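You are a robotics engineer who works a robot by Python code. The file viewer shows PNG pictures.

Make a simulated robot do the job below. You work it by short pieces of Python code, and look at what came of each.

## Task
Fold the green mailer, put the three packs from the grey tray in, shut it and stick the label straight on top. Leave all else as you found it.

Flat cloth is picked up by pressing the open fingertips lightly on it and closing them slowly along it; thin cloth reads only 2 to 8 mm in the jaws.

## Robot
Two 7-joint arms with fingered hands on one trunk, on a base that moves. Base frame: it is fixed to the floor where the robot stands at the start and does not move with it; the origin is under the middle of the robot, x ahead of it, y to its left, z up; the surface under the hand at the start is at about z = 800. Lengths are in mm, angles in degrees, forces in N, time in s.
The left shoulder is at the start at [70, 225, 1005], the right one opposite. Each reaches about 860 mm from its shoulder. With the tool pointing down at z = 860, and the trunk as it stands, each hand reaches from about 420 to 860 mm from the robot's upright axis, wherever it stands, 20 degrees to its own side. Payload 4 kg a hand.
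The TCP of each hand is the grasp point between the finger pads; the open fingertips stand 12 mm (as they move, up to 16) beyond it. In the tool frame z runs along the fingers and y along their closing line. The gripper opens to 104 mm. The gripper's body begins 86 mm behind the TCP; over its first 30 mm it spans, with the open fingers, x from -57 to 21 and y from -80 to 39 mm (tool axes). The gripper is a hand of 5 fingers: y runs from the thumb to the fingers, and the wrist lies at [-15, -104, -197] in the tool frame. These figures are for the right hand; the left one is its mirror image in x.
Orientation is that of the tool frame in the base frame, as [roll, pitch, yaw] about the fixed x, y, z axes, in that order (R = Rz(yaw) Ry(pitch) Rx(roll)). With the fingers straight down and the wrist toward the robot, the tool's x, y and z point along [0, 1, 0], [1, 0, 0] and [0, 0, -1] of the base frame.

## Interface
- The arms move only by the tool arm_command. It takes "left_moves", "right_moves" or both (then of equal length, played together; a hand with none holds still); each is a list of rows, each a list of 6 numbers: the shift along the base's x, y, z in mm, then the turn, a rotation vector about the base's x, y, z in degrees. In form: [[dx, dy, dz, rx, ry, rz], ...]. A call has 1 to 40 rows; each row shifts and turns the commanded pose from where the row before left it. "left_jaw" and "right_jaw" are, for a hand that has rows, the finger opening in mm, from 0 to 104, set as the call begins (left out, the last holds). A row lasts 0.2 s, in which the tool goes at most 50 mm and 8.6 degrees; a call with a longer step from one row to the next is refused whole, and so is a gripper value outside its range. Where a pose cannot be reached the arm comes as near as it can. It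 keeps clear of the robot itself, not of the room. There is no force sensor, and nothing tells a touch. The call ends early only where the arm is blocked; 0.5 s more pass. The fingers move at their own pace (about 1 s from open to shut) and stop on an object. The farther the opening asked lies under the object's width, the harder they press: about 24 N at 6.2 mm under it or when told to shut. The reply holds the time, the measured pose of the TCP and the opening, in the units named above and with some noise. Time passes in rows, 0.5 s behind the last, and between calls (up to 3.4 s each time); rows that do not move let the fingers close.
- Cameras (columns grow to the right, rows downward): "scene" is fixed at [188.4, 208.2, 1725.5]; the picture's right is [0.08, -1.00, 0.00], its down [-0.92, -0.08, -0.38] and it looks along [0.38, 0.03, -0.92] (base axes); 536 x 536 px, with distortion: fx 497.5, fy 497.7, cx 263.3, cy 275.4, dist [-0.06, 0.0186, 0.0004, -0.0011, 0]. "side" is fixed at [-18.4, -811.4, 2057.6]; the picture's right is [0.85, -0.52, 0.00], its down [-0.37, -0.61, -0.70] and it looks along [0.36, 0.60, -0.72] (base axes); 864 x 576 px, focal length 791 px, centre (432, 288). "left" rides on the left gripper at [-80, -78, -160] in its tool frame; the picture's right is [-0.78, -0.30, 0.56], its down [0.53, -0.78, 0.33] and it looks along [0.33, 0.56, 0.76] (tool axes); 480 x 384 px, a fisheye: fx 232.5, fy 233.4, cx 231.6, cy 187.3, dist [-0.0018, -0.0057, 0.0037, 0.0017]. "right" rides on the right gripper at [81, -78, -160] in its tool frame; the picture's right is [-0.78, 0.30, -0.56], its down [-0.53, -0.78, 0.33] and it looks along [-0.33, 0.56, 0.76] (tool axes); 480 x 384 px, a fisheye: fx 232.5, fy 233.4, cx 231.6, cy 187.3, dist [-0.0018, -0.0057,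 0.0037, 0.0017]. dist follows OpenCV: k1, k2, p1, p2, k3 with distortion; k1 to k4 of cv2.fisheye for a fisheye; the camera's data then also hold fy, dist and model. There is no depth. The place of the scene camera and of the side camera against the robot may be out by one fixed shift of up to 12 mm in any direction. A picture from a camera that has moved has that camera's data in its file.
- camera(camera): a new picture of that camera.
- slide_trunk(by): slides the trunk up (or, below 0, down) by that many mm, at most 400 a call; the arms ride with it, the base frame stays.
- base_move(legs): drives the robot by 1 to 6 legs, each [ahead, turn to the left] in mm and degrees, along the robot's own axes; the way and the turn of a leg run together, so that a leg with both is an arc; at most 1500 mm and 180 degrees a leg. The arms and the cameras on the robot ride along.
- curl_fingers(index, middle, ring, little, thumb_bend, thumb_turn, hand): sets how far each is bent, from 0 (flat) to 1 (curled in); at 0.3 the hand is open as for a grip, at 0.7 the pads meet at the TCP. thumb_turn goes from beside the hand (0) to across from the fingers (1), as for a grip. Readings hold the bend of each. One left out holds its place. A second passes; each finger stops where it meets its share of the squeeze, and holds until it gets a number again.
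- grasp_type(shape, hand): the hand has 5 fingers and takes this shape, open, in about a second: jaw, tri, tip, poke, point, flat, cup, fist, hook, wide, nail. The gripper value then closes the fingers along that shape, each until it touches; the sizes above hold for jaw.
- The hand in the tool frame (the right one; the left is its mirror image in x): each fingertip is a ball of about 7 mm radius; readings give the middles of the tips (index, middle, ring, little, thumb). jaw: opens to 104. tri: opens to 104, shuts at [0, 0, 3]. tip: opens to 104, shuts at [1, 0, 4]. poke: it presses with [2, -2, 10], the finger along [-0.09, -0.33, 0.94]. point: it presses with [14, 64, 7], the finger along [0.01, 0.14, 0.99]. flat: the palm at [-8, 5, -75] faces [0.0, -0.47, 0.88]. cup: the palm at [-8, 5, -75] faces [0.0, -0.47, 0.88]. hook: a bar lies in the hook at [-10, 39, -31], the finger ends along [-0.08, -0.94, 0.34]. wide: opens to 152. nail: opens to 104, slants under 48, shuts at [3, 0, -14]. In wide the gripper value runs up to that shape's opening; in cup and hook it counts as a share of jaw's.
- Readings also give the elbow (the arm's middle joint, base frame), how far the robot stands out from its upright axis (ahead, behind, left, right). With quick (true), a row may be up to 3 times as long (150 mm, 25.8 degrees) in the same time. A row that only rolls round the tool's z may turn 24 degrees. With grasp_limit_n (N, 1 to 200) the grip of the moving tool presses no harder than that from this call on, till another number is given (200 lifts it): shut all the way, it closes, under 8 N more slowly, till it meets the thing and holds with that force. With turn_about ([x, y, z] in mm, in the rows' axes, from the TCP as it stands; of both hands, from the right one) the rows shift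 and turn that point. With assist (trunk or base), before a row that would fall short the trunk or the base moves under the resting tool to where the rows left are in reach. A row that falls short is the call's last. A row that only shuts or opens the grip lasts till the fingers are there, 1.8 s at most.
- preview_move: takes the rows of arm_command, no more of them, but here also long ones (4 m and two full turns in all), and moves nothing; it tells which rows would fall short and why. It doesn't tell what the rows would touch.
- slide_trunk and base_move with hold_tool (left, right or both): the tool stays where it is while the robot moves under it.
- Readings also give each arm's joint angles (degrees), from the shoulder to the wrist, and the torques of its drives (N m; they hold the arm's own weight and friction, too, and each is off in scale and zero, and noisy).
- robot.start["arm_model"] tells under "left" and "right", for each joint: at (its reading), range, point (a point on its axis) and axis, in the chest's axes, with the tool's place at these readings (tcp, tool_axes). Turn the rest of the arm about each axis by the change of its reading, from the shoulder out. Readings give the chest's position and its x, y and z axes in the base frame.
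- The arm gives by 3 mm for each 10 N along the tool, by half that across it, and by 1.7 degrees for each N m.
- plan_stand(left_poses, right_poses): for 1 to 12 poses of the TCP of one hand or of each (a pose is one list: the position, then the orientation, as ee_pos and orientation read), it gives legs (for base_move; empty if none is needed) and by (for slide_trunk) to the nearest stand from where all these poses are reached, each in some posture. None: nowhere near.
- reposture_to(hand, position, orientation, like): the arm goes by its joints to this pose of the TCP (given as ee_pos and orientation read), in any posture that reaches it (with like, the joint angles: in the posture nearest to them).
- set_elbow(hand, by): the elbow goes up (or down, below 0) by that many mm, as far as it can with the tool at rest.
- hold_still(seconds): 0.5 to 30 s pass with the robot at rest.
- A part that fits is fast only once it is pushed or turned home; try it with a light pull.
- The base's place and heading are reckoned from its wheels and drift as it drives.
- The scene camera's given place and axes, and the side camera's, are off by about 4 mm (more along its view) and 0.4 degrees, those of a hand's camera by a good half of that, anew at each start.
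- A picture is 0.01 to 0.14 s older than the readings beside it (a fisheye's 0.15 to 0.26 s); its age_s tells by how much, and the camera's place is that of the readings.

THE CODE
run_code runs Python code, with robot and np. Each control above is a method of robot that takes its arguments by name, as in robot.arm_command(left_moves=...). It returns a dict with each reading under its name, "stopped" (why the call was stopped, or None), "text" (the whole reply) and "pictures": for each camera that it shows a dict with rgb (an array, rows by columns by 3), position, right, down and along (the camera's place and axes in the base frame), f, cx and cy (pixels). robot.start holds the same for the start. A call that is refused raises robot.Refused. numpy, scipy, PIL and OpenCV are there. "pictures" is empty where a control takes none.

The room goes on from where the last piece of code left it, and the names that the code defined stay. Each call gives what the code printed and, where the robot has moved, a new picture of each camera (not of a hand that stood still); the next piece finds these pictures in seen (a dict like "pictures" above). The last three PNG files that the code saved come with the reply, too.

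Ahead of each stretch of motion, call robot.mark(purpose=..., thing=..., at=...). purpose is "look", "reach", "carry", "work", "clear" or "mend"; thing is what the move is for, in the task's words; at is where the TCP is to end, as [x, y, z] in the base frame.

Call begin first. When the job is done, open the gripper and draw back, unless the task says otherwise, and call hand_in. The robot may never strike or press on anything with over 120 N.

Request:
begin()

```text
The code runs in /workdir/runs/start0.
time_s: 0.0
left_ee_pos: [410.7, 452.9, 929.7]
left_orientation: [-180.0, 0.0, 90.0]
left_finger_gap: 103.5
left_shape: jaw
left_bend: [0.3, 0.3, 0.3, 0.3, 0.3, 0.97]
left_fingertips: [[-6.2, 58.2, 3.3], [11.4, 58.8, 5.0], [28.1, 59.9, 0.4], [43.2, 57.4, -19.0], [0.2, -58.5, 1.5]]
left_joint angles: [10.4, 68.6, 32.5, 119.0, 75.0, -102.6, 16.7]
left_joint torques: [6.28, 11.17, 8.0, 0.93, -0.2, 0.91, 0.02]
left_elbow: [109.7, 534.5, 900.1]
right_ee_pos: [580.8, -19.4, 974.0]
right_orientation: [179.9, -0.1, 90.0]
right_finger_gap: 103.8
right_shape: jaw
right_bend: [0.3, 0.3, 0.3, 0.3, 0.3, 0.97]
right_fingertips: [[5.6, 58.4, 3.0], [-11.0, 59.2, 4.5], [-28.8, 59.1, -0.5], [-42.5, 56.4, -18.6], [0.0, -59.3, 2.3]]
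right_joint angles: [98.5, 18.0, -71.5, 90.8, -117.1, 98.4, -113.7]
right_joint torques: [18.0, 1.08, 7.7, -0.79, -0.77, -0.21, -0.13]
right_elbow: [383.8, -309.8, 1061.1]
trunk travel left (down, up): [-500.0, 440.0]
robot x, y, heading: [1.5, -2.3, 0.2]
stands out: [656.0, 270.0, 607.0, 380.0]
chest position: [0.2, 1.1, 1004.4]
chest axes: [[1.0, 0.0, -0.0001], [0.0, 1.0, -0.0002], [0.0001, 0.0002, 1.0]]
at 0 s; pictures: scene, right, left, side
```

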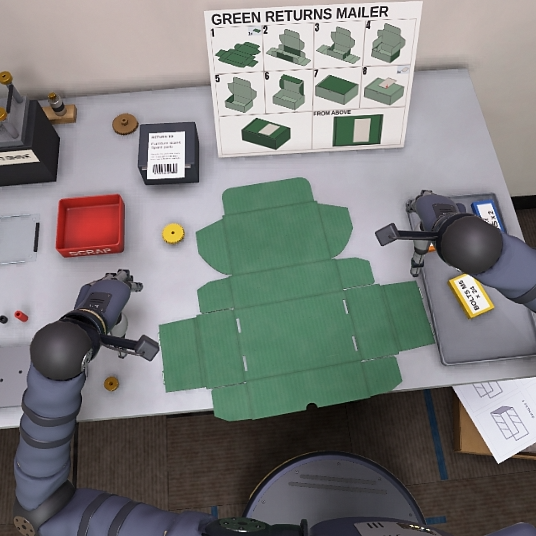

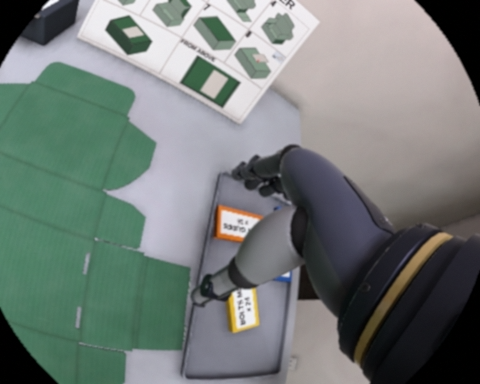

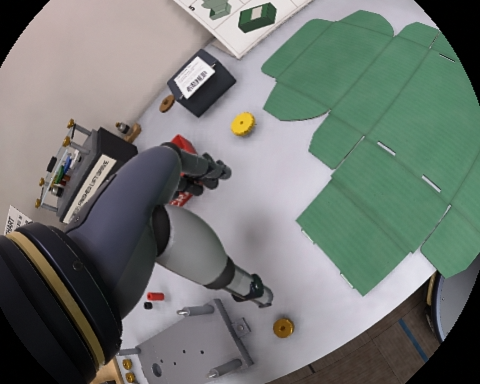

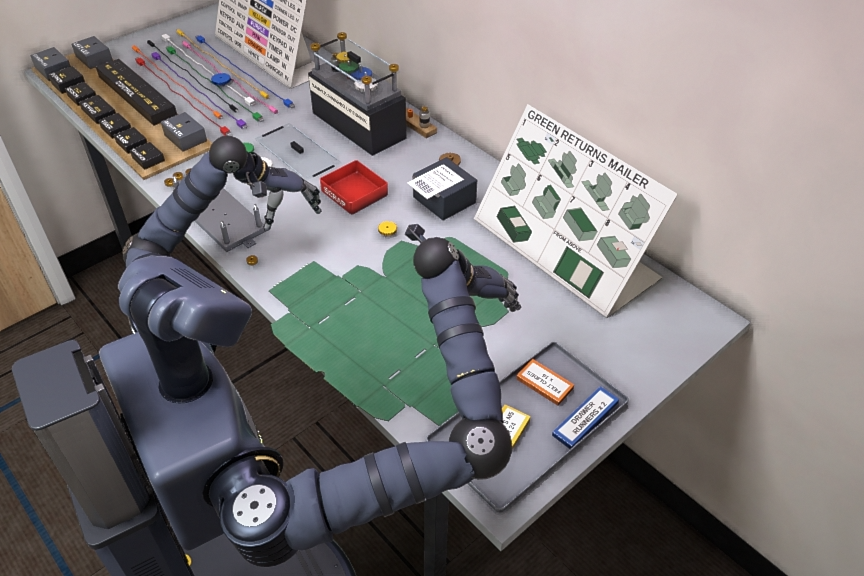

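```python
import numpy as np, cv2, os
from PIL import Image
S=robot.start
print(S.keys())
for k,p in S['pictures'].items():
    print(k,{a:(b if a!='rgb' else b.shape) for a,b in p.items()})
print(S['arm_model'])
def crop(img,x0,y0,x1,y1,s,name):
    im=cv2.resize(img[y0:y1,x0:x1],None,fx=s,fy=s,interpolation=cv2.INTER_CUBIC)
    Image.fromarray(im).save(name)
P0=S['pictures']
crop(P0['scene']['rgb'],195,0,435,165,5,'a.png')
crop(P0['side']['rgb'],465,95,690,325,5,'b.png')
crop(P0['scene']['rgb'],140,160,460,430,4,'c.png')
print(os.listdir('.'))
```

```text
dict_keys(['stopped', 'text', 'time_s', 'left_ee_pos', 'left_orientation', 'left_finger_gap', 'left_shape', 'left_bend', 'left_fingertips', 'left_joint angles', 'left_joint torques', 'left_elbow', 'right_ee_pos', 'right_orientation', 'right_finger_gap', 'right_shape', 'right_bend', 'right_fingertips', 'right_joint angles', 'right_joint torques', 'right_elbow', 'trunk travel left (down, up)', 'robot x, y, heading', 'stands out', 'chest position', 'chest axes', 'pictures', 'arm_model'])
scene {'position': array([ 188.4,  208.2, 1725.5]), 'right': array([ 0.0844, -0.9964,  0.    ]), 'down': array([-0.9215, -0.0781, -0.3804]), 'along': array([ 0.379 ,  0.0321, -0.9248]), 'f': 497.5, 'cx': 263.3, 'cy': 275.4, 'fy': 497.7, 'dist': array([-0.06  ,  0.0186,  0.0004, -0.0011,  0.    ]), 'model': 'radial', 'age_s': 0.114, 'rgb': (536, 536, 3)}
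right {'position': array([ 501.6,   62.6, 1134.9]), 'right': array([ 0.2951, -0.7773,  0.5556]), 'down': array([-0.7765, -0.5341, -0.3346]), 'along': array([ 0.5568, -0.3327, -0.7611]), 'f': 232.5, 'cx': 231.6, 'cy': 187.3, 'fy': 233.4, 'dist': array([-0.0018, -0.0057,  0.0037,  0.0017]), 'model': 'fisheye', 'age_s': 0.189, 'rgb': (384, 480, 3)}
left {'position': array([ 332.4,  371.9, 1091.5]), 'right': array([-0.2957, -0.7764, -0.5565]), 'down': array([-0.7772,  0.5342, -0.3324]), 'along': array([ 0.5553,  0.3343, -0.7615]), 'f': 232.5, 'cx': 231.6, 'cy': 187.3, 'fy': 233.4, 'dist': array([-0.0018, -0.0057,  0.0037,  0.0017]), 'model': 'fisheye', 'age_s': 0.207, 'rgb': (384, 480, 3)}
side {'position': array([ -18.4, -811.4, 2057.6]), 'right': array([ 0.853 , -0.5219,  0.    ]), 'down': array([-0.3734, -0.6104, -0.6986]), 'along': array([ 0.3646,  0.5959, -0.7155]), 'f': 791.3, 'cx': 432.0, 'cy': 288.0, 'age_s': 0.123, 'rgb': (576, 864, 3)}
{'left': {'at': [10.41, 68.6, 32.45, 119.01, 75.04, -102.63, 16.69], 'range': [[-66.0, 170.0], [-23.0, 147.0], [-147.0, 147.0], [2.0, 144.0], [-164.0, 164.0], [-115.0, 115.0], [-172.0, 172.0]], 'point': [[69.9, 154.8, 0.1], [69.9, 224.8, 0.1], [76.4, 317.0, -35.4], [106.4, 536.0, -105.3], [175.7, 526.4, -32.3], [305.3, 467.3, 123.1], [338.4, 467.3, 79.2]], 'axis': [[0.0, -1.0, -0.0002], [0.9835, 0.0, 0.1809], [-0.066, -0.9311, 0.3586], [0.6698, -0.3077, -0.6757], [-0.6148, 0.2804, -0.7371], [-0.2293, -0.9578, -0.1731], [-0.6019, -0.0002, 0.7986]], 'slides': [False, False, False, False, False, False, False], 'tcp': [409.8, 452.3, -74.1], 'tool_axes': [[0.0, 1.0, 0.0002], [1.0, 0.0, 0.0001], [0.0001, 0.0002, -1.0]]}, 'right': {'at': [98.53, 18.04, -71.46, 90.83, -117.13, 98.4, -113.69], 'range': [[-66.0, 170.0], [-23.0, 147.0], [-147.0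, 147.0], [2.0, 144.0], [-164.0, 164.0], [-115.0, 115.0], [-172.0, 172.0]], 'point': [[69.9, -155.2, 0.0], [69.9, -225.2, 0.0], [162.9, -255.8, 14.0], [385.0, -309.3, 53.8], [426.7, -225.4, 92.0], [475.0, -34.5, 167.1], [508.1, -34.4, 123.2]], 'axis': [[0.0, -1.0, -0.0002], [0.1485, 0.0002, -0.9889], [0.9403, -0.3096, 0.1412], [-0.2382, -0.3025, 0.9229], [0.2295, 0.9058, 0.3561], [-0.7312, 0.4019, -0.5512], [0.6019, 0.0001, -0.7985]], 'slides': [False, False, False, False, False, False, False], 'tcp': [579.5, -19.4, -30.1], 'tool_axes': [[0.0, 1.0, 0.0001], [1.0, 0.0, 0.0002], [0.0002, 0.0001, -1.0]]}}
['now.json', '.link', '.new', 'a.png', '.mark', 'c.png', '.shown', 'printed.txt', 'pics', 'b.png']
at 0 s; pictures: a.png, b.png, c.png
```

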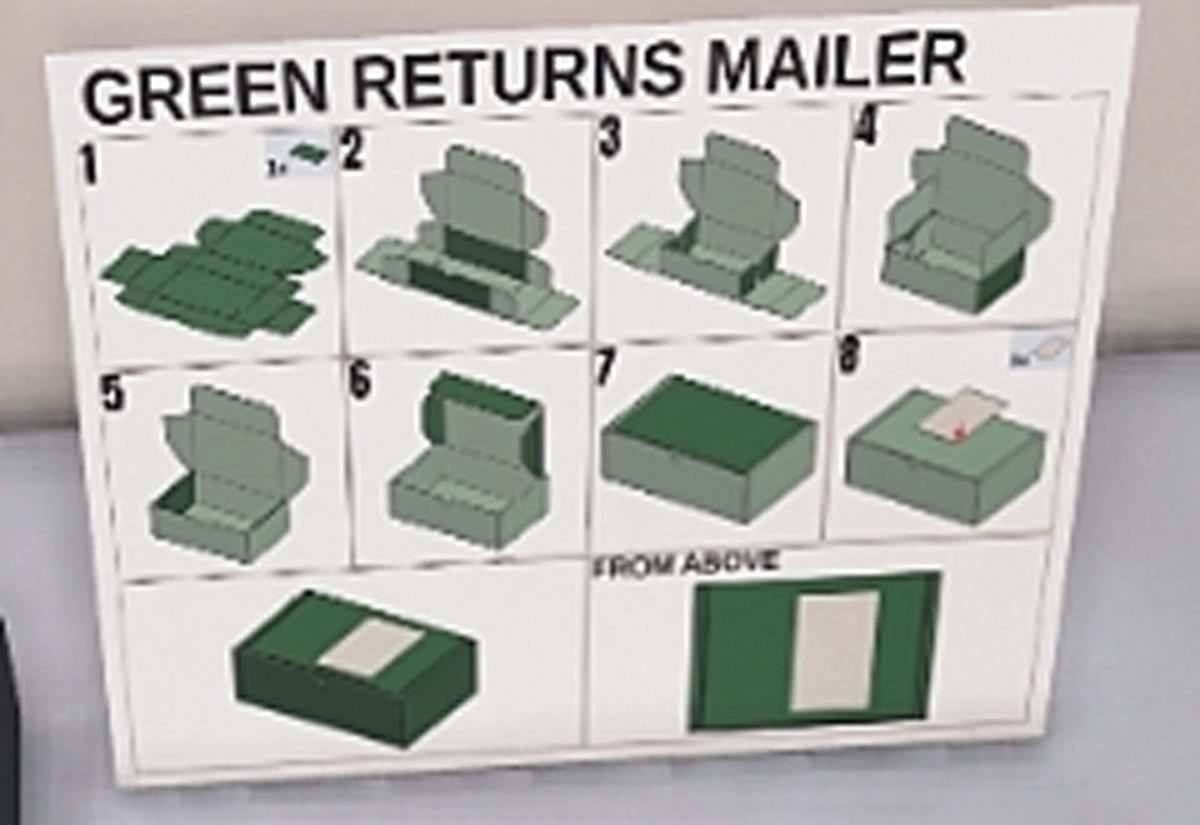

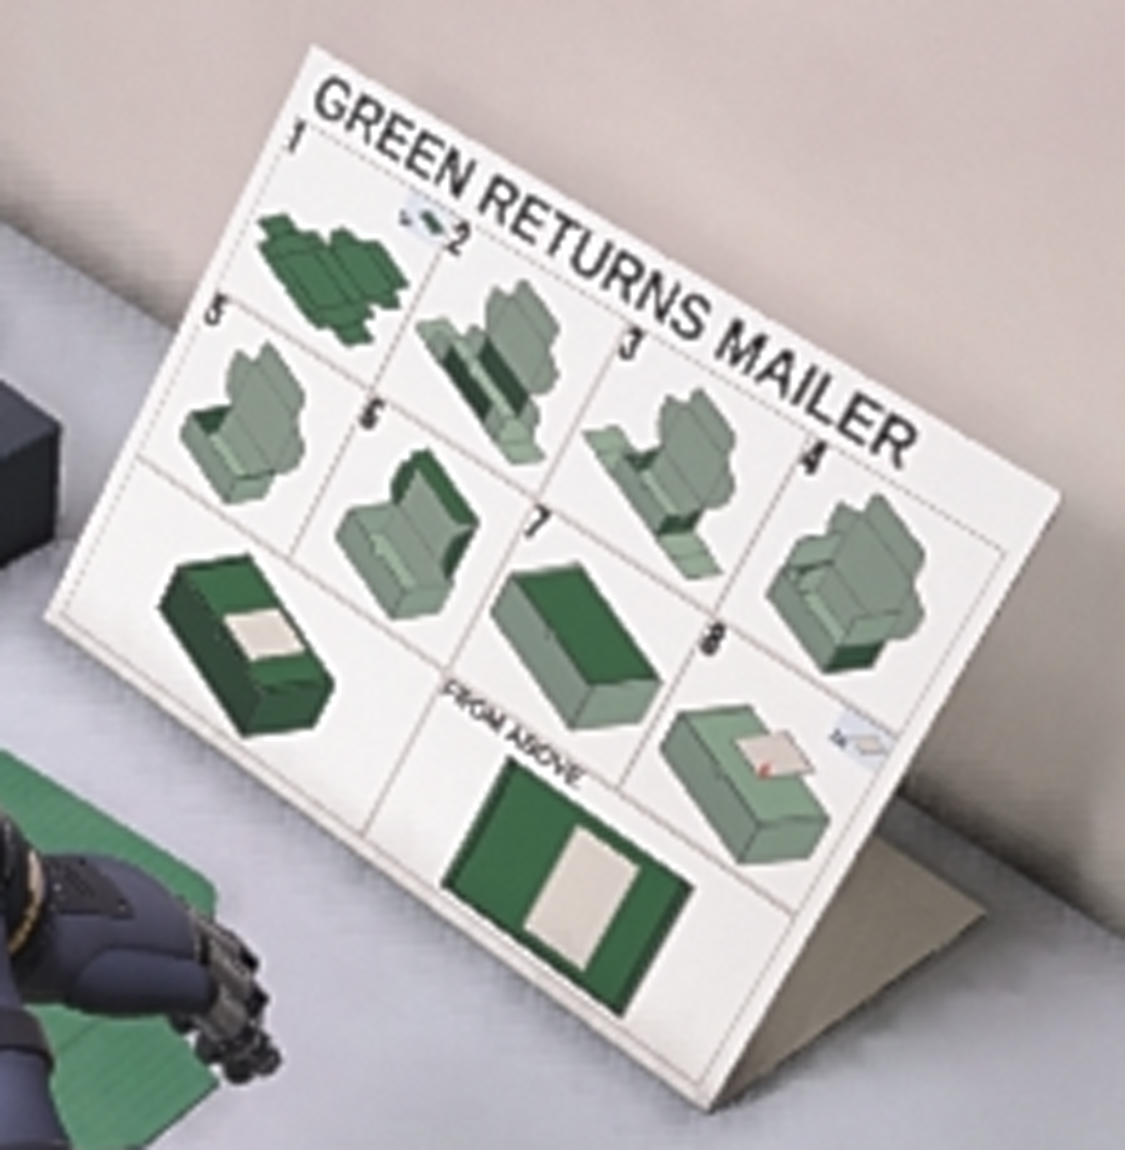

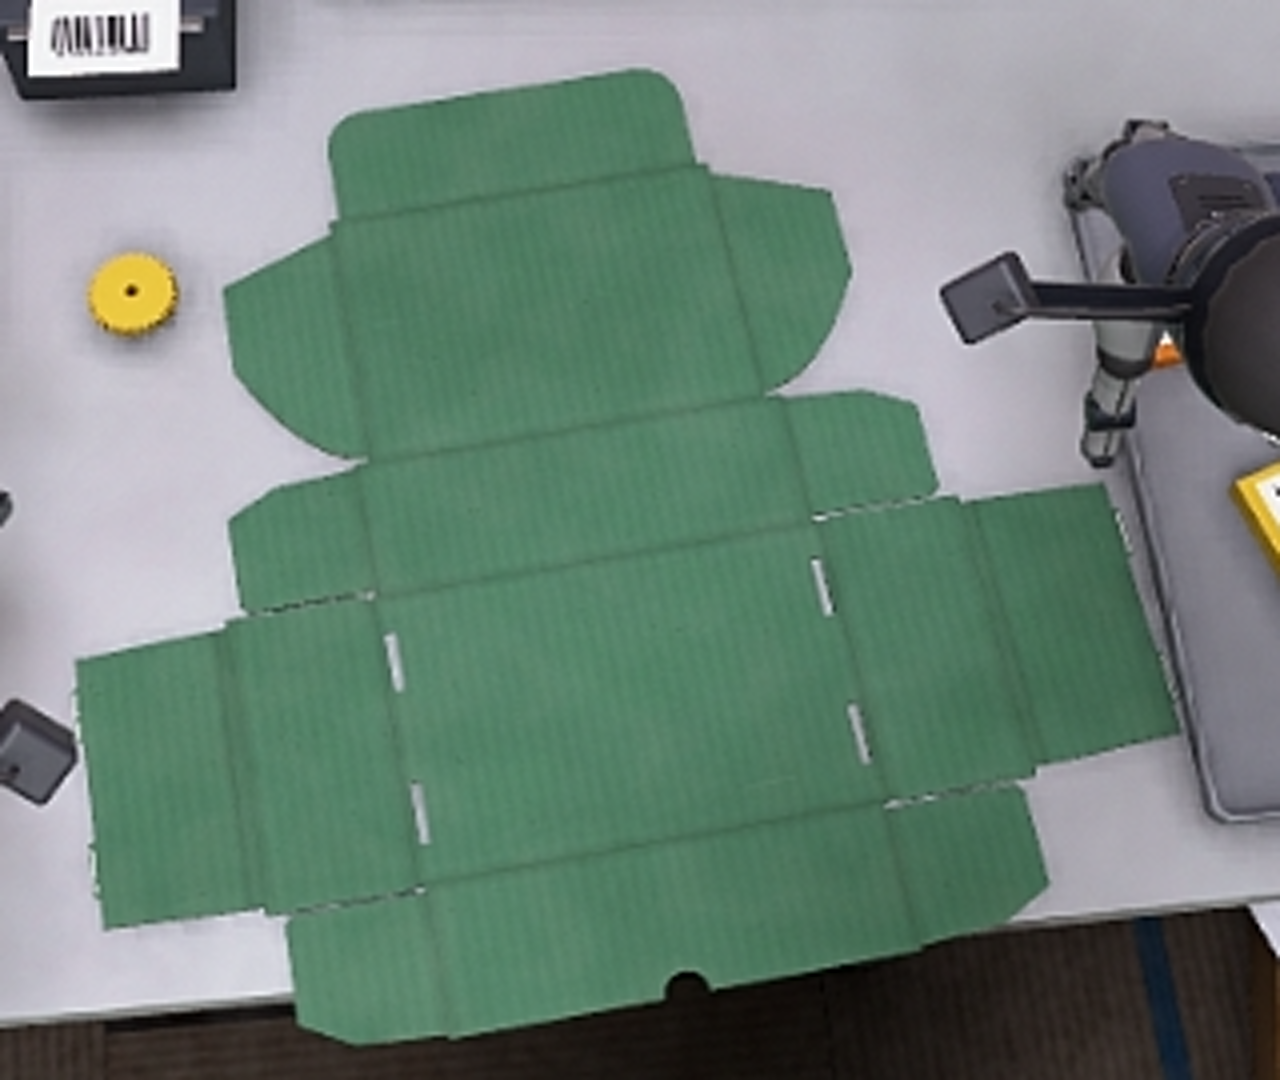

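```python
from scipy.spatial.transform import Rotation as Rot
def camR(c): return np.array([c['right'],c['down'],c['along']],float)
def proj(c,X):
    X=np.atleast_2d(np.array(X,float))
    Y=(X-c['position'])@camR(c).T
    fx=c['f'];fy=c.get('fy',fx);m=c.get('model')
    if m=='fisheye':
        r=np.hypot(Y[:,0],Y[:,1])+1e-9;th=np.arctan2(r,Y[:,2]);k=c['dist']
        td=th*(1+k[0]*th**2+k[1]*th**4+k[2]*th**6+k[3]*th**8)
        x=Y[:,0]/r*td;y=Y[:,1]/r*td
    else:
        x=Y[:,0]/Y[:,2];y=Y[:,1]/Y[:,2]
        if m=='radial':
            k1,k2,p1,p2,k3=c['dist'];r2=x*x+y*y;g=1+k1*r2+k2*r2**2+k3*r2**3
            x,y=x*g+2*p1*x*y+p2*(r2+2*x*x),y*g+p1*(r2+2*y*y)+2*p2*x*y
    return np.c_[fx*x+c['cx'],fy*y+c['cy']]
def ray(c,uv):
    u,v=uv;fx=c['f'];fy=c.get('fy',fx);m=c.get('model')
    x=(u-c['cx'])/fx;y=(v-c['cy'])/fy
    if m=='fisheye':
        td=np.hypot(x,y)+1e-12;th=td;k=c['dist']
        for i in range(20): th=td/(1+k[0]*th**2+k[1]*th**4+k[2]*th**6+k[3]*th**8)
        d=np.array([x/td*np.sin(th),y/td*np.sin(th),np.cos(th)])
    else:
        if m=='radial':
            k1,k2,p1,p2,k3=c['dist'];x0,y0=x,y
            for i in range(20):
                r2=x*x+y*y;g=1+k1*r2+k2*r2**2+k3*r2**3
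                x,y=(x0-2*p1*x*y-p2*(r2+2*x*x))/g,(y0-p1*(r2+2*y*y)-2*p2*x*y)/g
        d=np.array([x,y,1.])
    d=camR(c).T@d
    return d/np.linalg.norm(d)
def onz(c,uv,z):
    d=ray(c,uv);t=(z-c['position'][2])/d[2];return c['position']+t*d
def tri(*obs):
    A=np.zeros((3,3));b=np.zeros(3)
    for c,uv in obs:
        d=ray(c,uv);M=np.eye(3)-np.outer(d,d);A+=M;b+=M@c['position']
    X=np.linalg.solve(A,b)
    return X,[np.round(proj(c,X)[0]-np.array(uv),1) for c,uv in obs]
def topview(c,z,x0,x1,y0,y1,s=2,grid=50,name=None):
    # up = +x, left=+y
    H=int((x1-x0)*s);W=int((y1-y0)*s)
    xs=x1-(np.arange(H))/s;ys=y1-(np.arange(W))/s
    XX,YY=np.meshgrid(xs,ys,indexing='ij')
    uv=proj(c,np.c_[XX.ravel(),YY.ravel(),np.full(XX.size,z)]).astype(np.float32)
    im=cv2.remap(c['rgb'],uv[:,0].reshape(H,W),uv[:,1].reshape(H,W),cv2.INTER_CUBIC)
    im=np.ascontiguousarray(np.clip(im,0,255).astype(np.uint8))
    if grid:
        for x in np.arange(np.ceil(x0/grid)*grid,x1,grid):
            r=int(round((x1-x)*s));cv2.putText(im,str(int(x)),(2,r-2),0,0.45,(255,0,0),1)
            for y in np.arange(np.ceil(y0/grid)*grid,y1,grid):
                cc=int(round((y1-y)*s));cv2.drawMarker(im,(cc,r),(255,0,0),cv2.MARKER_CROSS,7,1)
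        for y in np.arange(np.ceil(y0/grid)*grid,y1,grid):
            cc=int(round((y1-y)*s));cv2.putText(im,str(int(y)),(cc+2,12),0,0.45,(255,0,0),1)
    if name: Image.fromarray(im).save(name)
    return im
def shot(cam,n=1):
    ims=[]
    for i in range(n):
        p=robot.camera(camera=cam)['pictures'][cam];ims.append(p['rgb'].astype(float))
    p=dict(p);p['rgb']=np.clip(np.mean(ims,0)+.5,0,255).astype(np.uint8);return p
A0={k:shot(k,4) for k in ['scene','side','left','right']}
topview(A0['scene'],802,280,800,-140,480,2,50,'a.png')
topview(A0['left'],802,280,800,-140,480,2,50,'b.png')
topview(A0['right'],802,280,800,-140,480,2,50,'c.png')
```

```text
at 0 s; pictures: a.png, b.png, c.png
```

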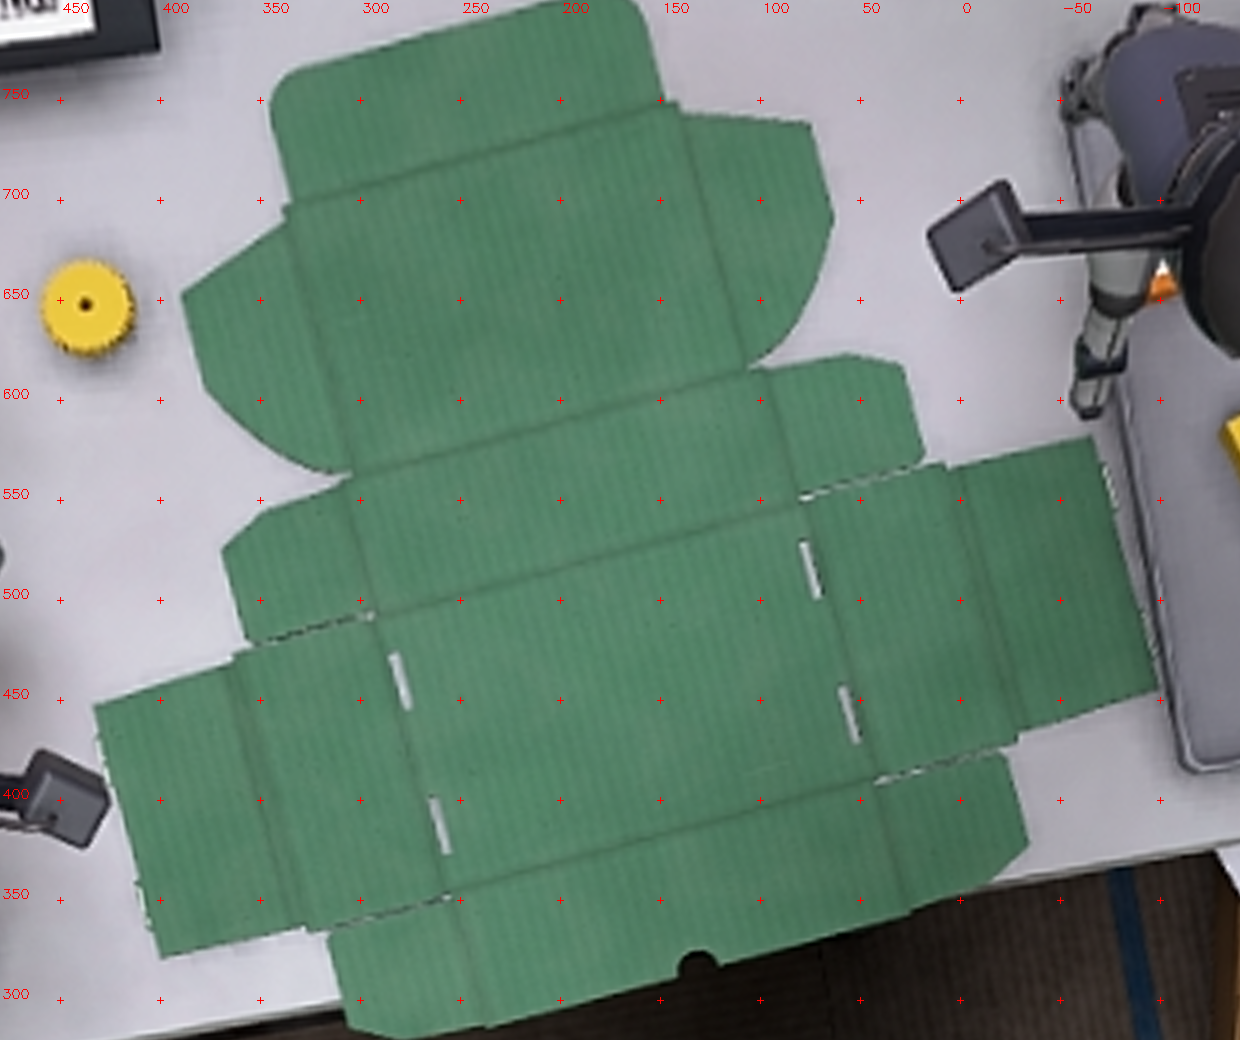

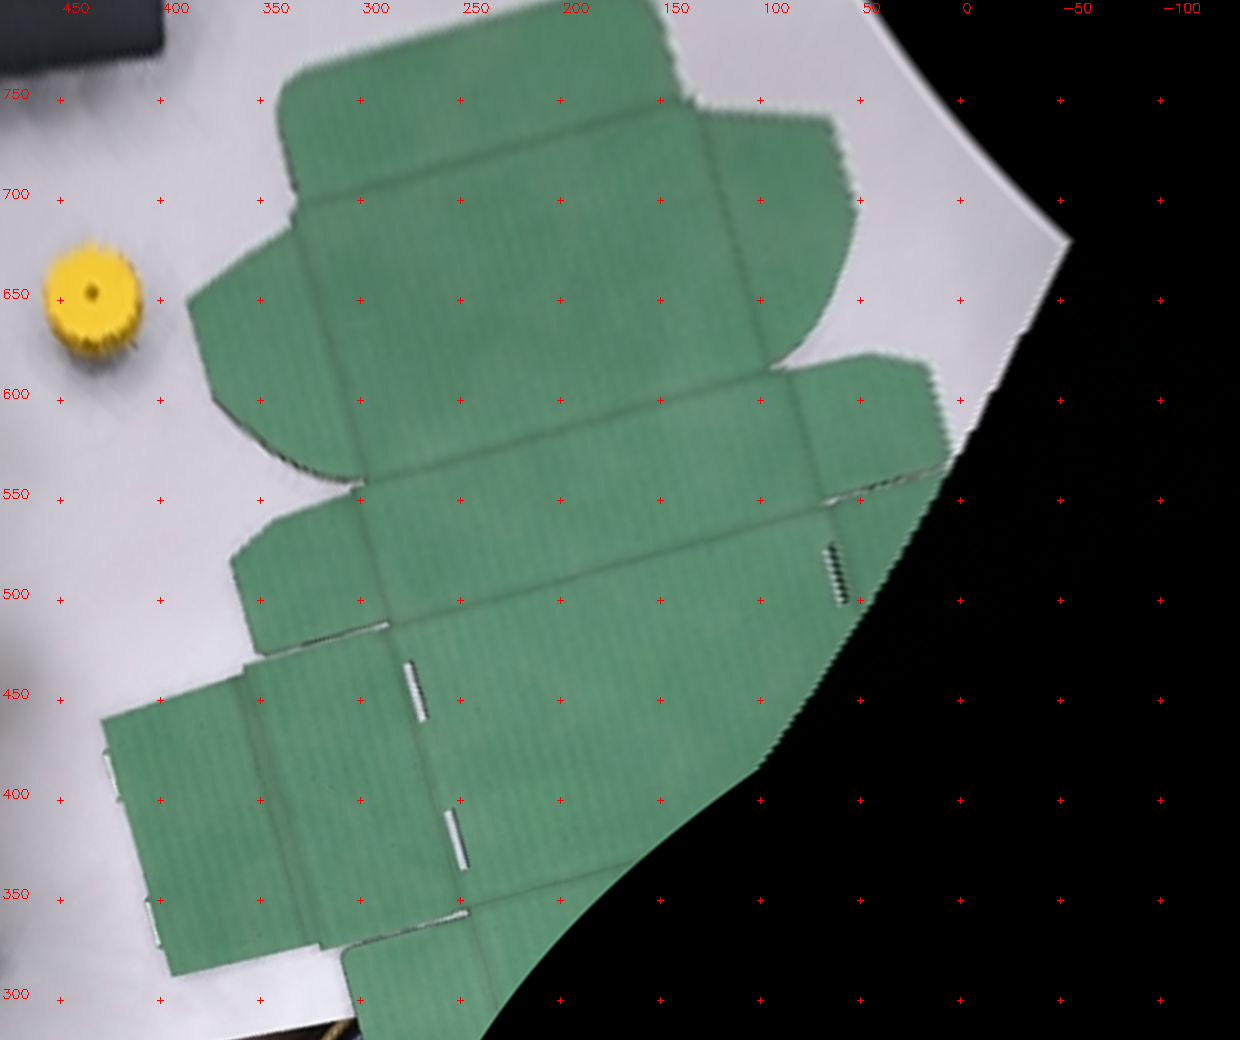

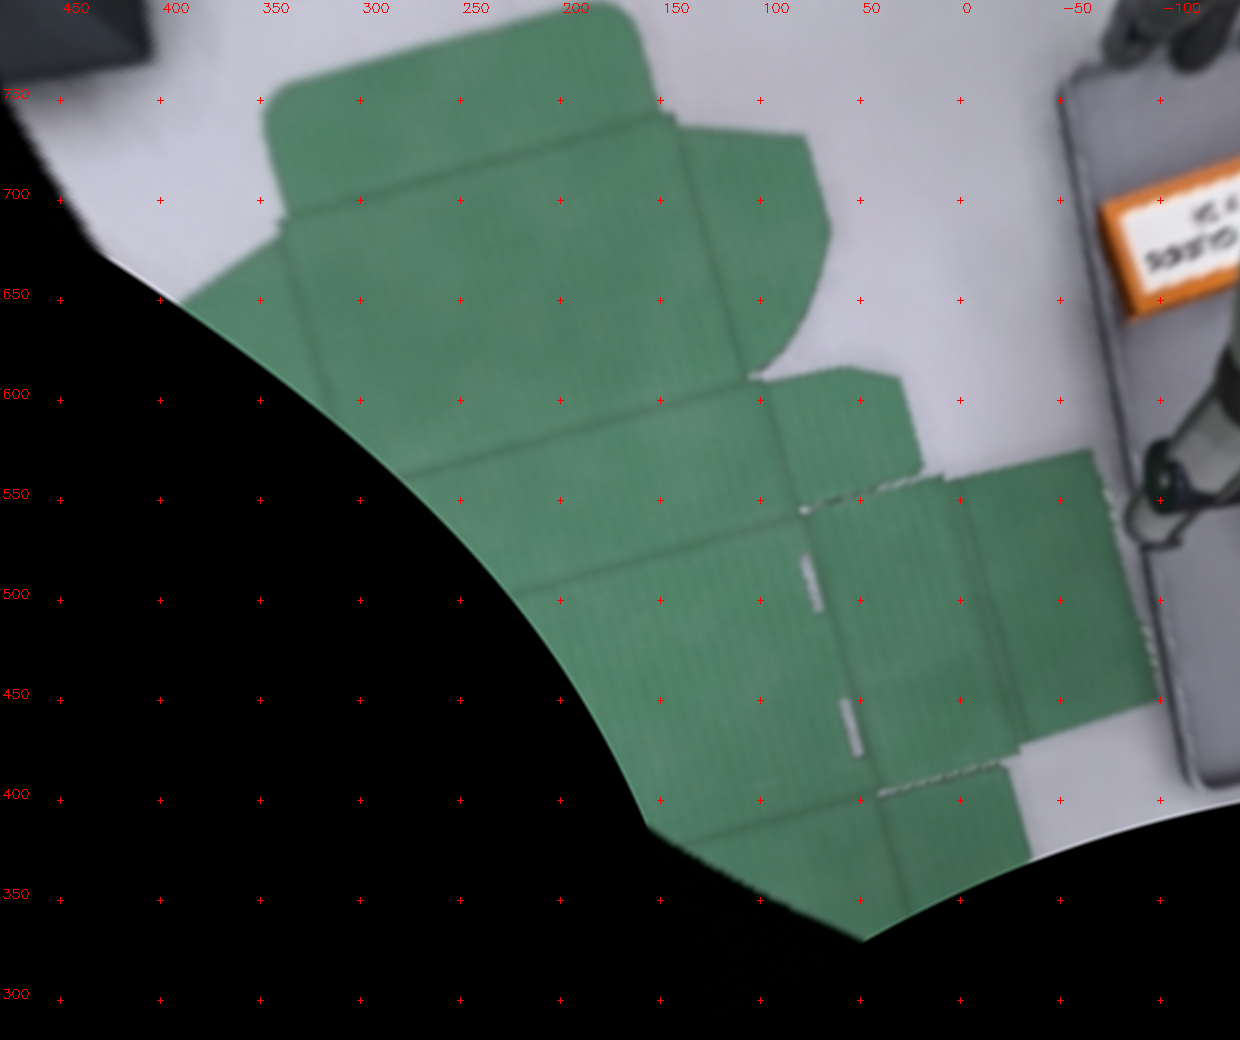

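```python
A0={k:shot(k,8) for k in ['scene','side','left','right']}
def cropi(img,x0,y0,x1,y1,s): return cv2.resize(img[y0:y1,x0:x1],None,fx=s,fy=s,interpolation=cv2.INTER_CUBIC)
def hcat(ims,name):
    h=max(i.shape[0] for i in ims)
    Image.fromarray(np.hstack([np.pad(i,((0,h-i.shape[0]),(0,4),(0,0))) for i in ims])).save(name)
hcat([cropi(A0['scene']['rgb'],128,112,208,192,7),cropi(A0['side']['rgb'],398,148,488,228,7),cropi(A0['left']['rgb'],160,40,245,120,7)],'a.png')
crop(A0['side']['rgb'],255,220,645,520,4,'b.png')
crop(A0['left']['rgb'],240,0,480,310,4,'c.png')
```

```text
at 0 s; pictures: a.png, b.png, c.png
```

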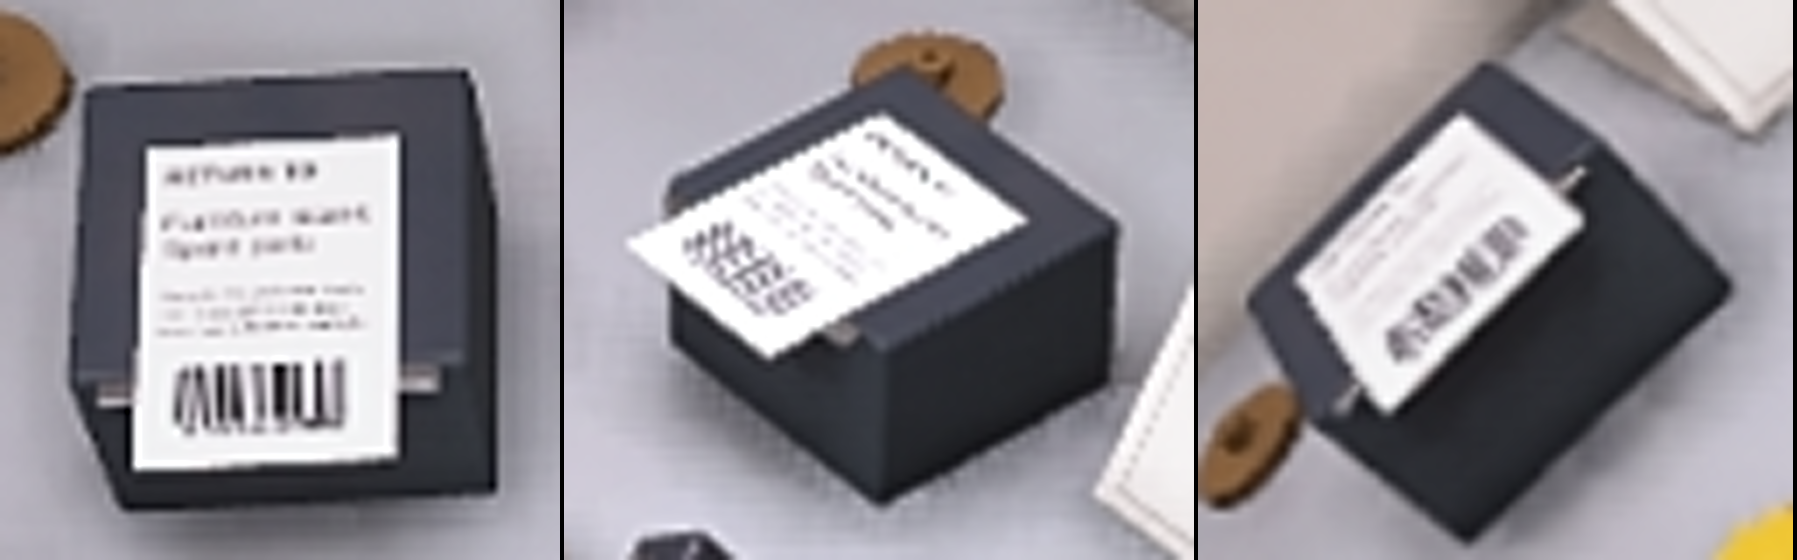

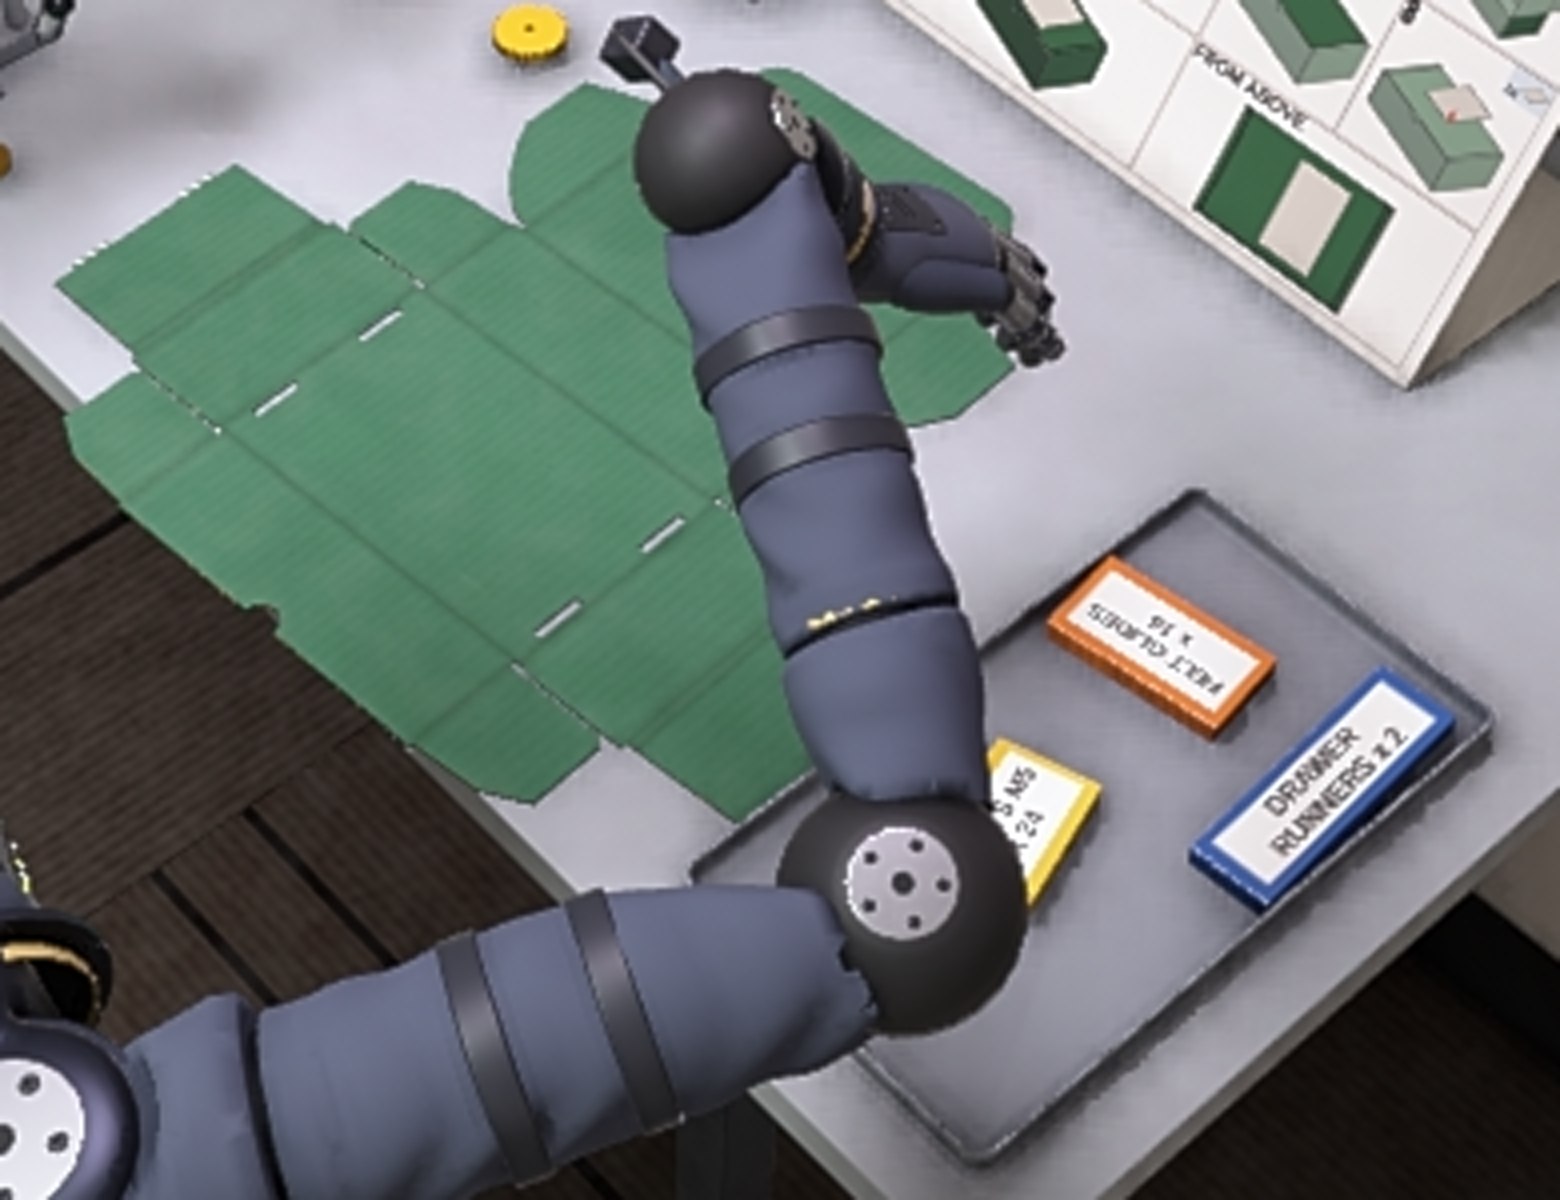

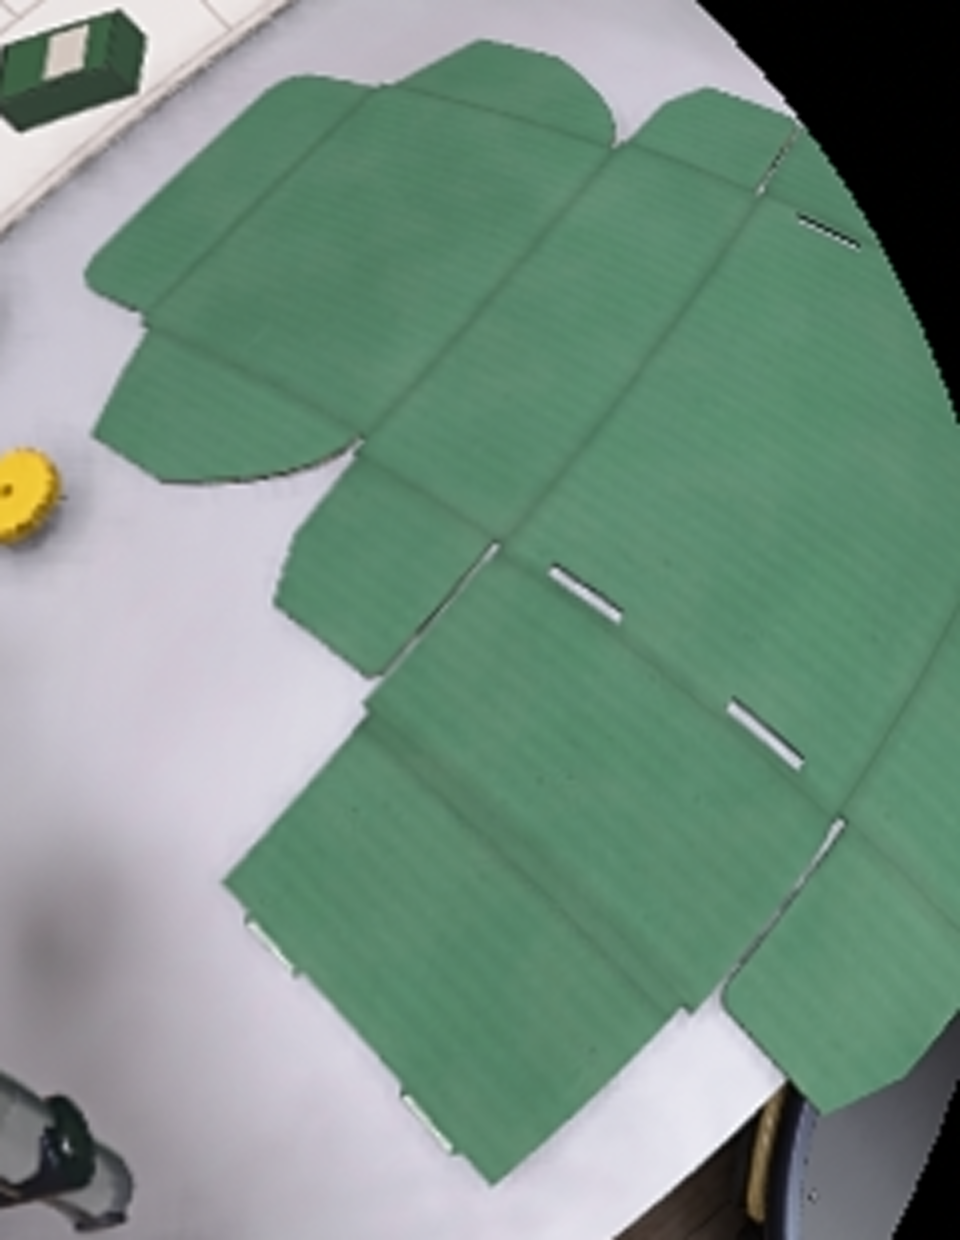

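```python
from scipy.optimize import least_squares
def rect2px(c,col,row,z=802,x1=800,y1=480,s=2): return proj(c,[x1-row/s,y1-col/s,z])[0]
def cr(X,Y,x0,y0,s): return np.array([x0+(X+.5)/s-.5,y0+(Y+.5)/s-.5])
obs={}
def add(n,cam,uv): obs.setdefault(n,{})[cam]=np.array(uv,float)
for n,p in dict(sLB=(400,682),sLF=(441,824),sRB=(810,569),sRF=(849,714),iLB=(94,707),iLF=(162,957),fL1=(182,296),fL2=(205,387),fR1=(810,124),fR2=(834,218),eLB=(222,550),eRB=(903,366),iRB=(1091,436),iRF=(1159,689),lidL=(283,206),lidR=(678,101),oLB=(232,655),oLF=(307,932),oRB=(944,462),oRF=(1019,741),eRF=(1029,843),gear=(85,304)).items(): add(n,'scene',rect2px(A0['scene'],*p))
for n,p in dict(sLB=(415,691),sLF=(456,839),sRB=(833,574),iLB=(101,720),iLF=(173,976),fL1=(187,302),fL2=(213,398),fR1=(832,117),fR2=(857,212),eLB=(231,561),eRB=(929,364),lidL=(290,211),lidR=(692,96),oLB=(244,665),oLF=(321,950),gear=(92,292)).items(): add(n,'left',rect2px(A0['left'],*p))
for n,p in dict(sRB=(812,582),sRF=(851,727),fR1=(805,135),fR2=(831,231),eRB=(900,378),iRB=(1091,450),iRF=(1160,699),lidL=(277,220),lidR=(675,114),oRB=(943,474),oRF=(1021,753)).items(): add(n,'right',rect2px(A0['right'],*p))
for n,p in dict(sLB=(381,326),sLF=(276,400),sRB=(662,535),sRF=(558,619),iLB=(236,165),iLF=(55,285),fL1=(587,84),fL2=(527,125),fR2=(958,416),eLB=(411,181),iRF=(735,822),eRF=(534,804),oLB=(337,222),oLF=(132,357),oRF=(622,749),gear=(529,28)).items(): add(n,'side',cr(*p,255,220,4))
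for n,a,b,c in [('labBL',(147,148),(877,113),(1295,276)),('labBR',(397,137),(1029,220),(1461,114)),('labFR',(397,457),(768,357),(1584,217)),('labFL',(133,469),(627,244),(1389,412)),
   ('dBR',(467,70),(1117,226),(1489,61)),('dFRb',(496,490),(884,504),(1731,286)),('dFLb',(122,509),(672,345),(1468,545))]:
    add(n,'scene',cr(*a,128,112,7));add(n,'side',cr(b[0]-564,b[1],398,148,7));add(n,'left',cr(c[0]-1198,c[1],160,40,7))
names=list(obs);cams=['scene','side','left','right']
def adj(c,d):
    c=dict(c);R=Rot.from_rotvec(np.radians(d[3:6])).as_matrix()
    c['position']=c['position']+d[:3]
    for k in ['right','down','along']: c[k]=R@c[k]
    return c
X0=np.array([tri(*[(A0[k],v) for k,v in obs[n].items()])[0] for n in names])
def res(p):
    D=p[:24].reshape(4,6);sh=p[24:27];X=p[27:].reshape(-1,3);r=[]
    C={k:adj(A0[k],D[i]) for i,k in enumerate(cams)}
    for j,n in enumerate(names):
        for k,v in obs[n].items(): r+=list((proj(C[k],X[j])[0]-v)/0.4)
    for i in range(2): r+=list((D[i,:3]-sh)/3)+list(D[i,3:]/0.3)
    r+=list(sh/6)
    for i in (2,3): r+=list(D[i,:3]/1.6)+list(D[i,3:]/0.2)
    return np.array(r)
sol=least_squares(res,np.r_[np.zeros(27),X0.ravel()],loss='soft_l1')
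np.set_printoptions(suppress=True,precision=2,linewidth=160)
print(sol.x[:24].reshape(4,6),sol.x[24:27],np.sqrt(np.mean(sol.fun**2)))
for n,X in zip(names,sol.x[27:].reshape(-1,3)): print(n,X,list(obs[n]))
```

```text
[[-4.63 -4.57  1.78  0.11  0.13  0.23]
 [ 4.05 -3.89  0.82 -0.34 -0.24  0.12]
 [ 0.64  0.6  -1.66  0.46  0.01 -0.15]
 [-0.62 -0.34  1.44 -0.13  0.01 -0.23]] [-0.17 -3.82  1.15] 0.5810145738952253
sLB [451.86 277.41 805.78] ['scene', 'left', 'side']
sLF [379.79 257.41 805.87] ['scene', 'left', 'side']
sRB [508.34  73.21 804.79] ['scene', 'left', 'right', 'side']
sRF [436.08  53.79 804.68] ['scene', 'right', 'side']
iLB [438.38 430.78 806.57] ['scene', 'left', 'side']
iLF [313.08 396.06 806.17] ['scene', 'left', 'side']
fL1 [643.69 387.99 805.67] ['scene', 'left', 'side']
fL2 [597.44 375.83 805.14] ['scene', 'left', 'side']
fR1 [729.22  75.17 806.73] ['scene', 'left', 'right']
fR2 [683.23  62.53 805.34] ['scene', 'left', 'right', 'side']
eLB [516.5  367.07 806.38] ['scene', 'left', 'side']
eRB [609.13  28.55 806.36] ['scene', 'left', 'right']
iRB [571.92 -63.58 812.49] ['scene', 'right']
iRF [448.42 -98.62 809.08] ['scene', 'right', 'side']
lidL [688.82 337.55 805.05] ['scene', 'left', 'right']
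lidR [742.12 140.52 804.33] ['scene', 'left', 'right']
oLB [465.24 361.   806.2 ] ['scene', 'left', 'side']
oLF [325.87 323.75 807.66] ['scene', 'left', 'side']
oRB [561.61   7.55 806.08] ['scene', 'right']
oRF [423.03 -30.9  805.11] ['scene', 'right', 'side']
eRF [372.3  -36.29 803.79] ['scene', 'side']
gear [630.22 431.36 822.93] ['scene', 'left', 'side']
labBL [828.08 504.19 882.4 ] ['scene', 'side', 'left']
labBR [842.24 430.4  879.01] ['scene', 'side', 'left']
labFR [728.42 413.48 879.32] ['scene', 'side', 'left']
labFL [717.51 487.97 879.94] ['scene', 'side', 'left']
dBR [868.82 413.7  877.17] ['scene', 'side', 'left']
dFRb [765.91 399.1  807.68] ['scene', 'side', 'left']
dFLb [749.48 514.   805.9 ] ['scene', 'side', 'left']
at 0 s; pictures: none, as the robot has not moved
```

```python
DD=dict(zip(cams,sol.x[:24].reshape(4,6)))
def toolR(o): return Rot.from_euler('xyz',o,degrees=True).as_matrix()
# hand-camera corrections expressed in the camera's own frame
HC={}
for k in ['left','right']:
    Rc=camR(A0[k]);HC[k]=(Rc@DD[k][:3],Rc@DD[k][3:])
def cal(c,k):
    if k in HC:
        Rc=camR(c);return adj(c,np.r_[Rc.T@HC[k][0],Rc.T@HC[k][1]])
    return adj(c,DD[k])
C0={k:cal(A0[k],k) for k in cams}
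def Rz(a): return Rot.from_euler('z',a,degrees=True).as_matrix()
def planeview(c,O,eu,ev,u0,u1,v0,v1,s=2,grid=20,name=None,lab=1):
    # up=+eu, left=+ev
    H=int((u1-u0)*s);W=int((v1-v0)*s)
    UU,VV=np.meshgrid(u1-np.arange(H)/s,v1-np.arange(W)/s,indexing='ij')
    X=np.array(O)+UU.reshape(-1,1)*np.array(eu)+VV.reshape(-1,1)*np.array(ev)
    uv=proj(c,X).astype(np.float32)
    im=np.ascontiguousarray(cv2.remap(c['rgb'],uv[:,0].reshape(H,W),uv[:,1].reshape(H,W),cv2.INTER_CUBIC))
    if grid:
        for i,x in enumerate(np.arange(np.ceil(u0/grid)*grid,u1,grid)):
            r=int(round((u1-x)*s));cv2.putText(im,str(int(x)),(2,r+4),0,0.4,(255,0,0),1)
            for y in np.arange(np.ceil(v0/grid)*grid,v1,grid):
                cv2.drawMarker(im,(int(round((v1-y)*s)),r),(255,0,0),cv2.MARKER_CROSS,5,1)
        for y in np.arange(np.ceil(v0/grid)*grid,v1,grid):
            cv2.putText(im,str(int(y)),(int(round((v1-y)*s))-12,12),0,0.4,(255,0,0),1)
    if name: Image.fromarray(im).save(name)
    return im
BO=np.array([444.0,165.45,805.3]);BA=15.4;BR=Rz(BA)
for k,n in zip(['scene','left','right'],'abc'):
    planeview(C0[k],BO,BR[:,0],BR[:,1],-160,360,-300,300,2.5,20,n+'.png')
for n,X in zip(names,sol.x[27:].reshape(-1,3)): print(n,(X-BO)@BR)
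```

```text
sLB [ 37.31 105.85   0.48]
sLF [-37.49 105.71   0.57]
sRB [  37.53 -106.01   -0.51]
sRF [ -37.29 -105.55   -0.62]
iLB [ 65.04 257.3    1.27]
iLF [-64.98 257.09   0.87]
fL1 [251.61 161.52   0.37]
fL2 [203.79 162.08  -0.16]
fR1 [ 251.01 -162.78    1.43]
fR2 [ 203.31 -162.76    0.04]
eLB [123.44 175.13   1.08]
eRB [ 122.85 -175.84    1.06]
iRB [  62.51 -254.78    7.19]
iRF [ -65.86 -255.76    3.78]
lidL [281.73 100.91  -0.25]
lidR [ 280.79 -103.2    -0.97]
oLB [ 72.41 182.89   0.9 ]
oLF [-71.86 183.98   2.36]
oRB [  71.45 -183.46    0.78]
oRF [ -72.36 -183.74   -0.19]
eRF [-122.7  -175.46   -1.51]
gear [250.15 206.91  17.63]
labBL [460.25 224.58  77.1 ]
labBR [454.3  149.68  73.71]
labFR [340.08 163.59  74.02]
labFL [349.34 238.31  74.64]
dBR [475.49 126.52  71.87]
dFRb [372.4  139.78   2.38]
dFLb [387.07 254.92   0.6 ]
at 0 s; pictures: a.png, b.png, c.png
```

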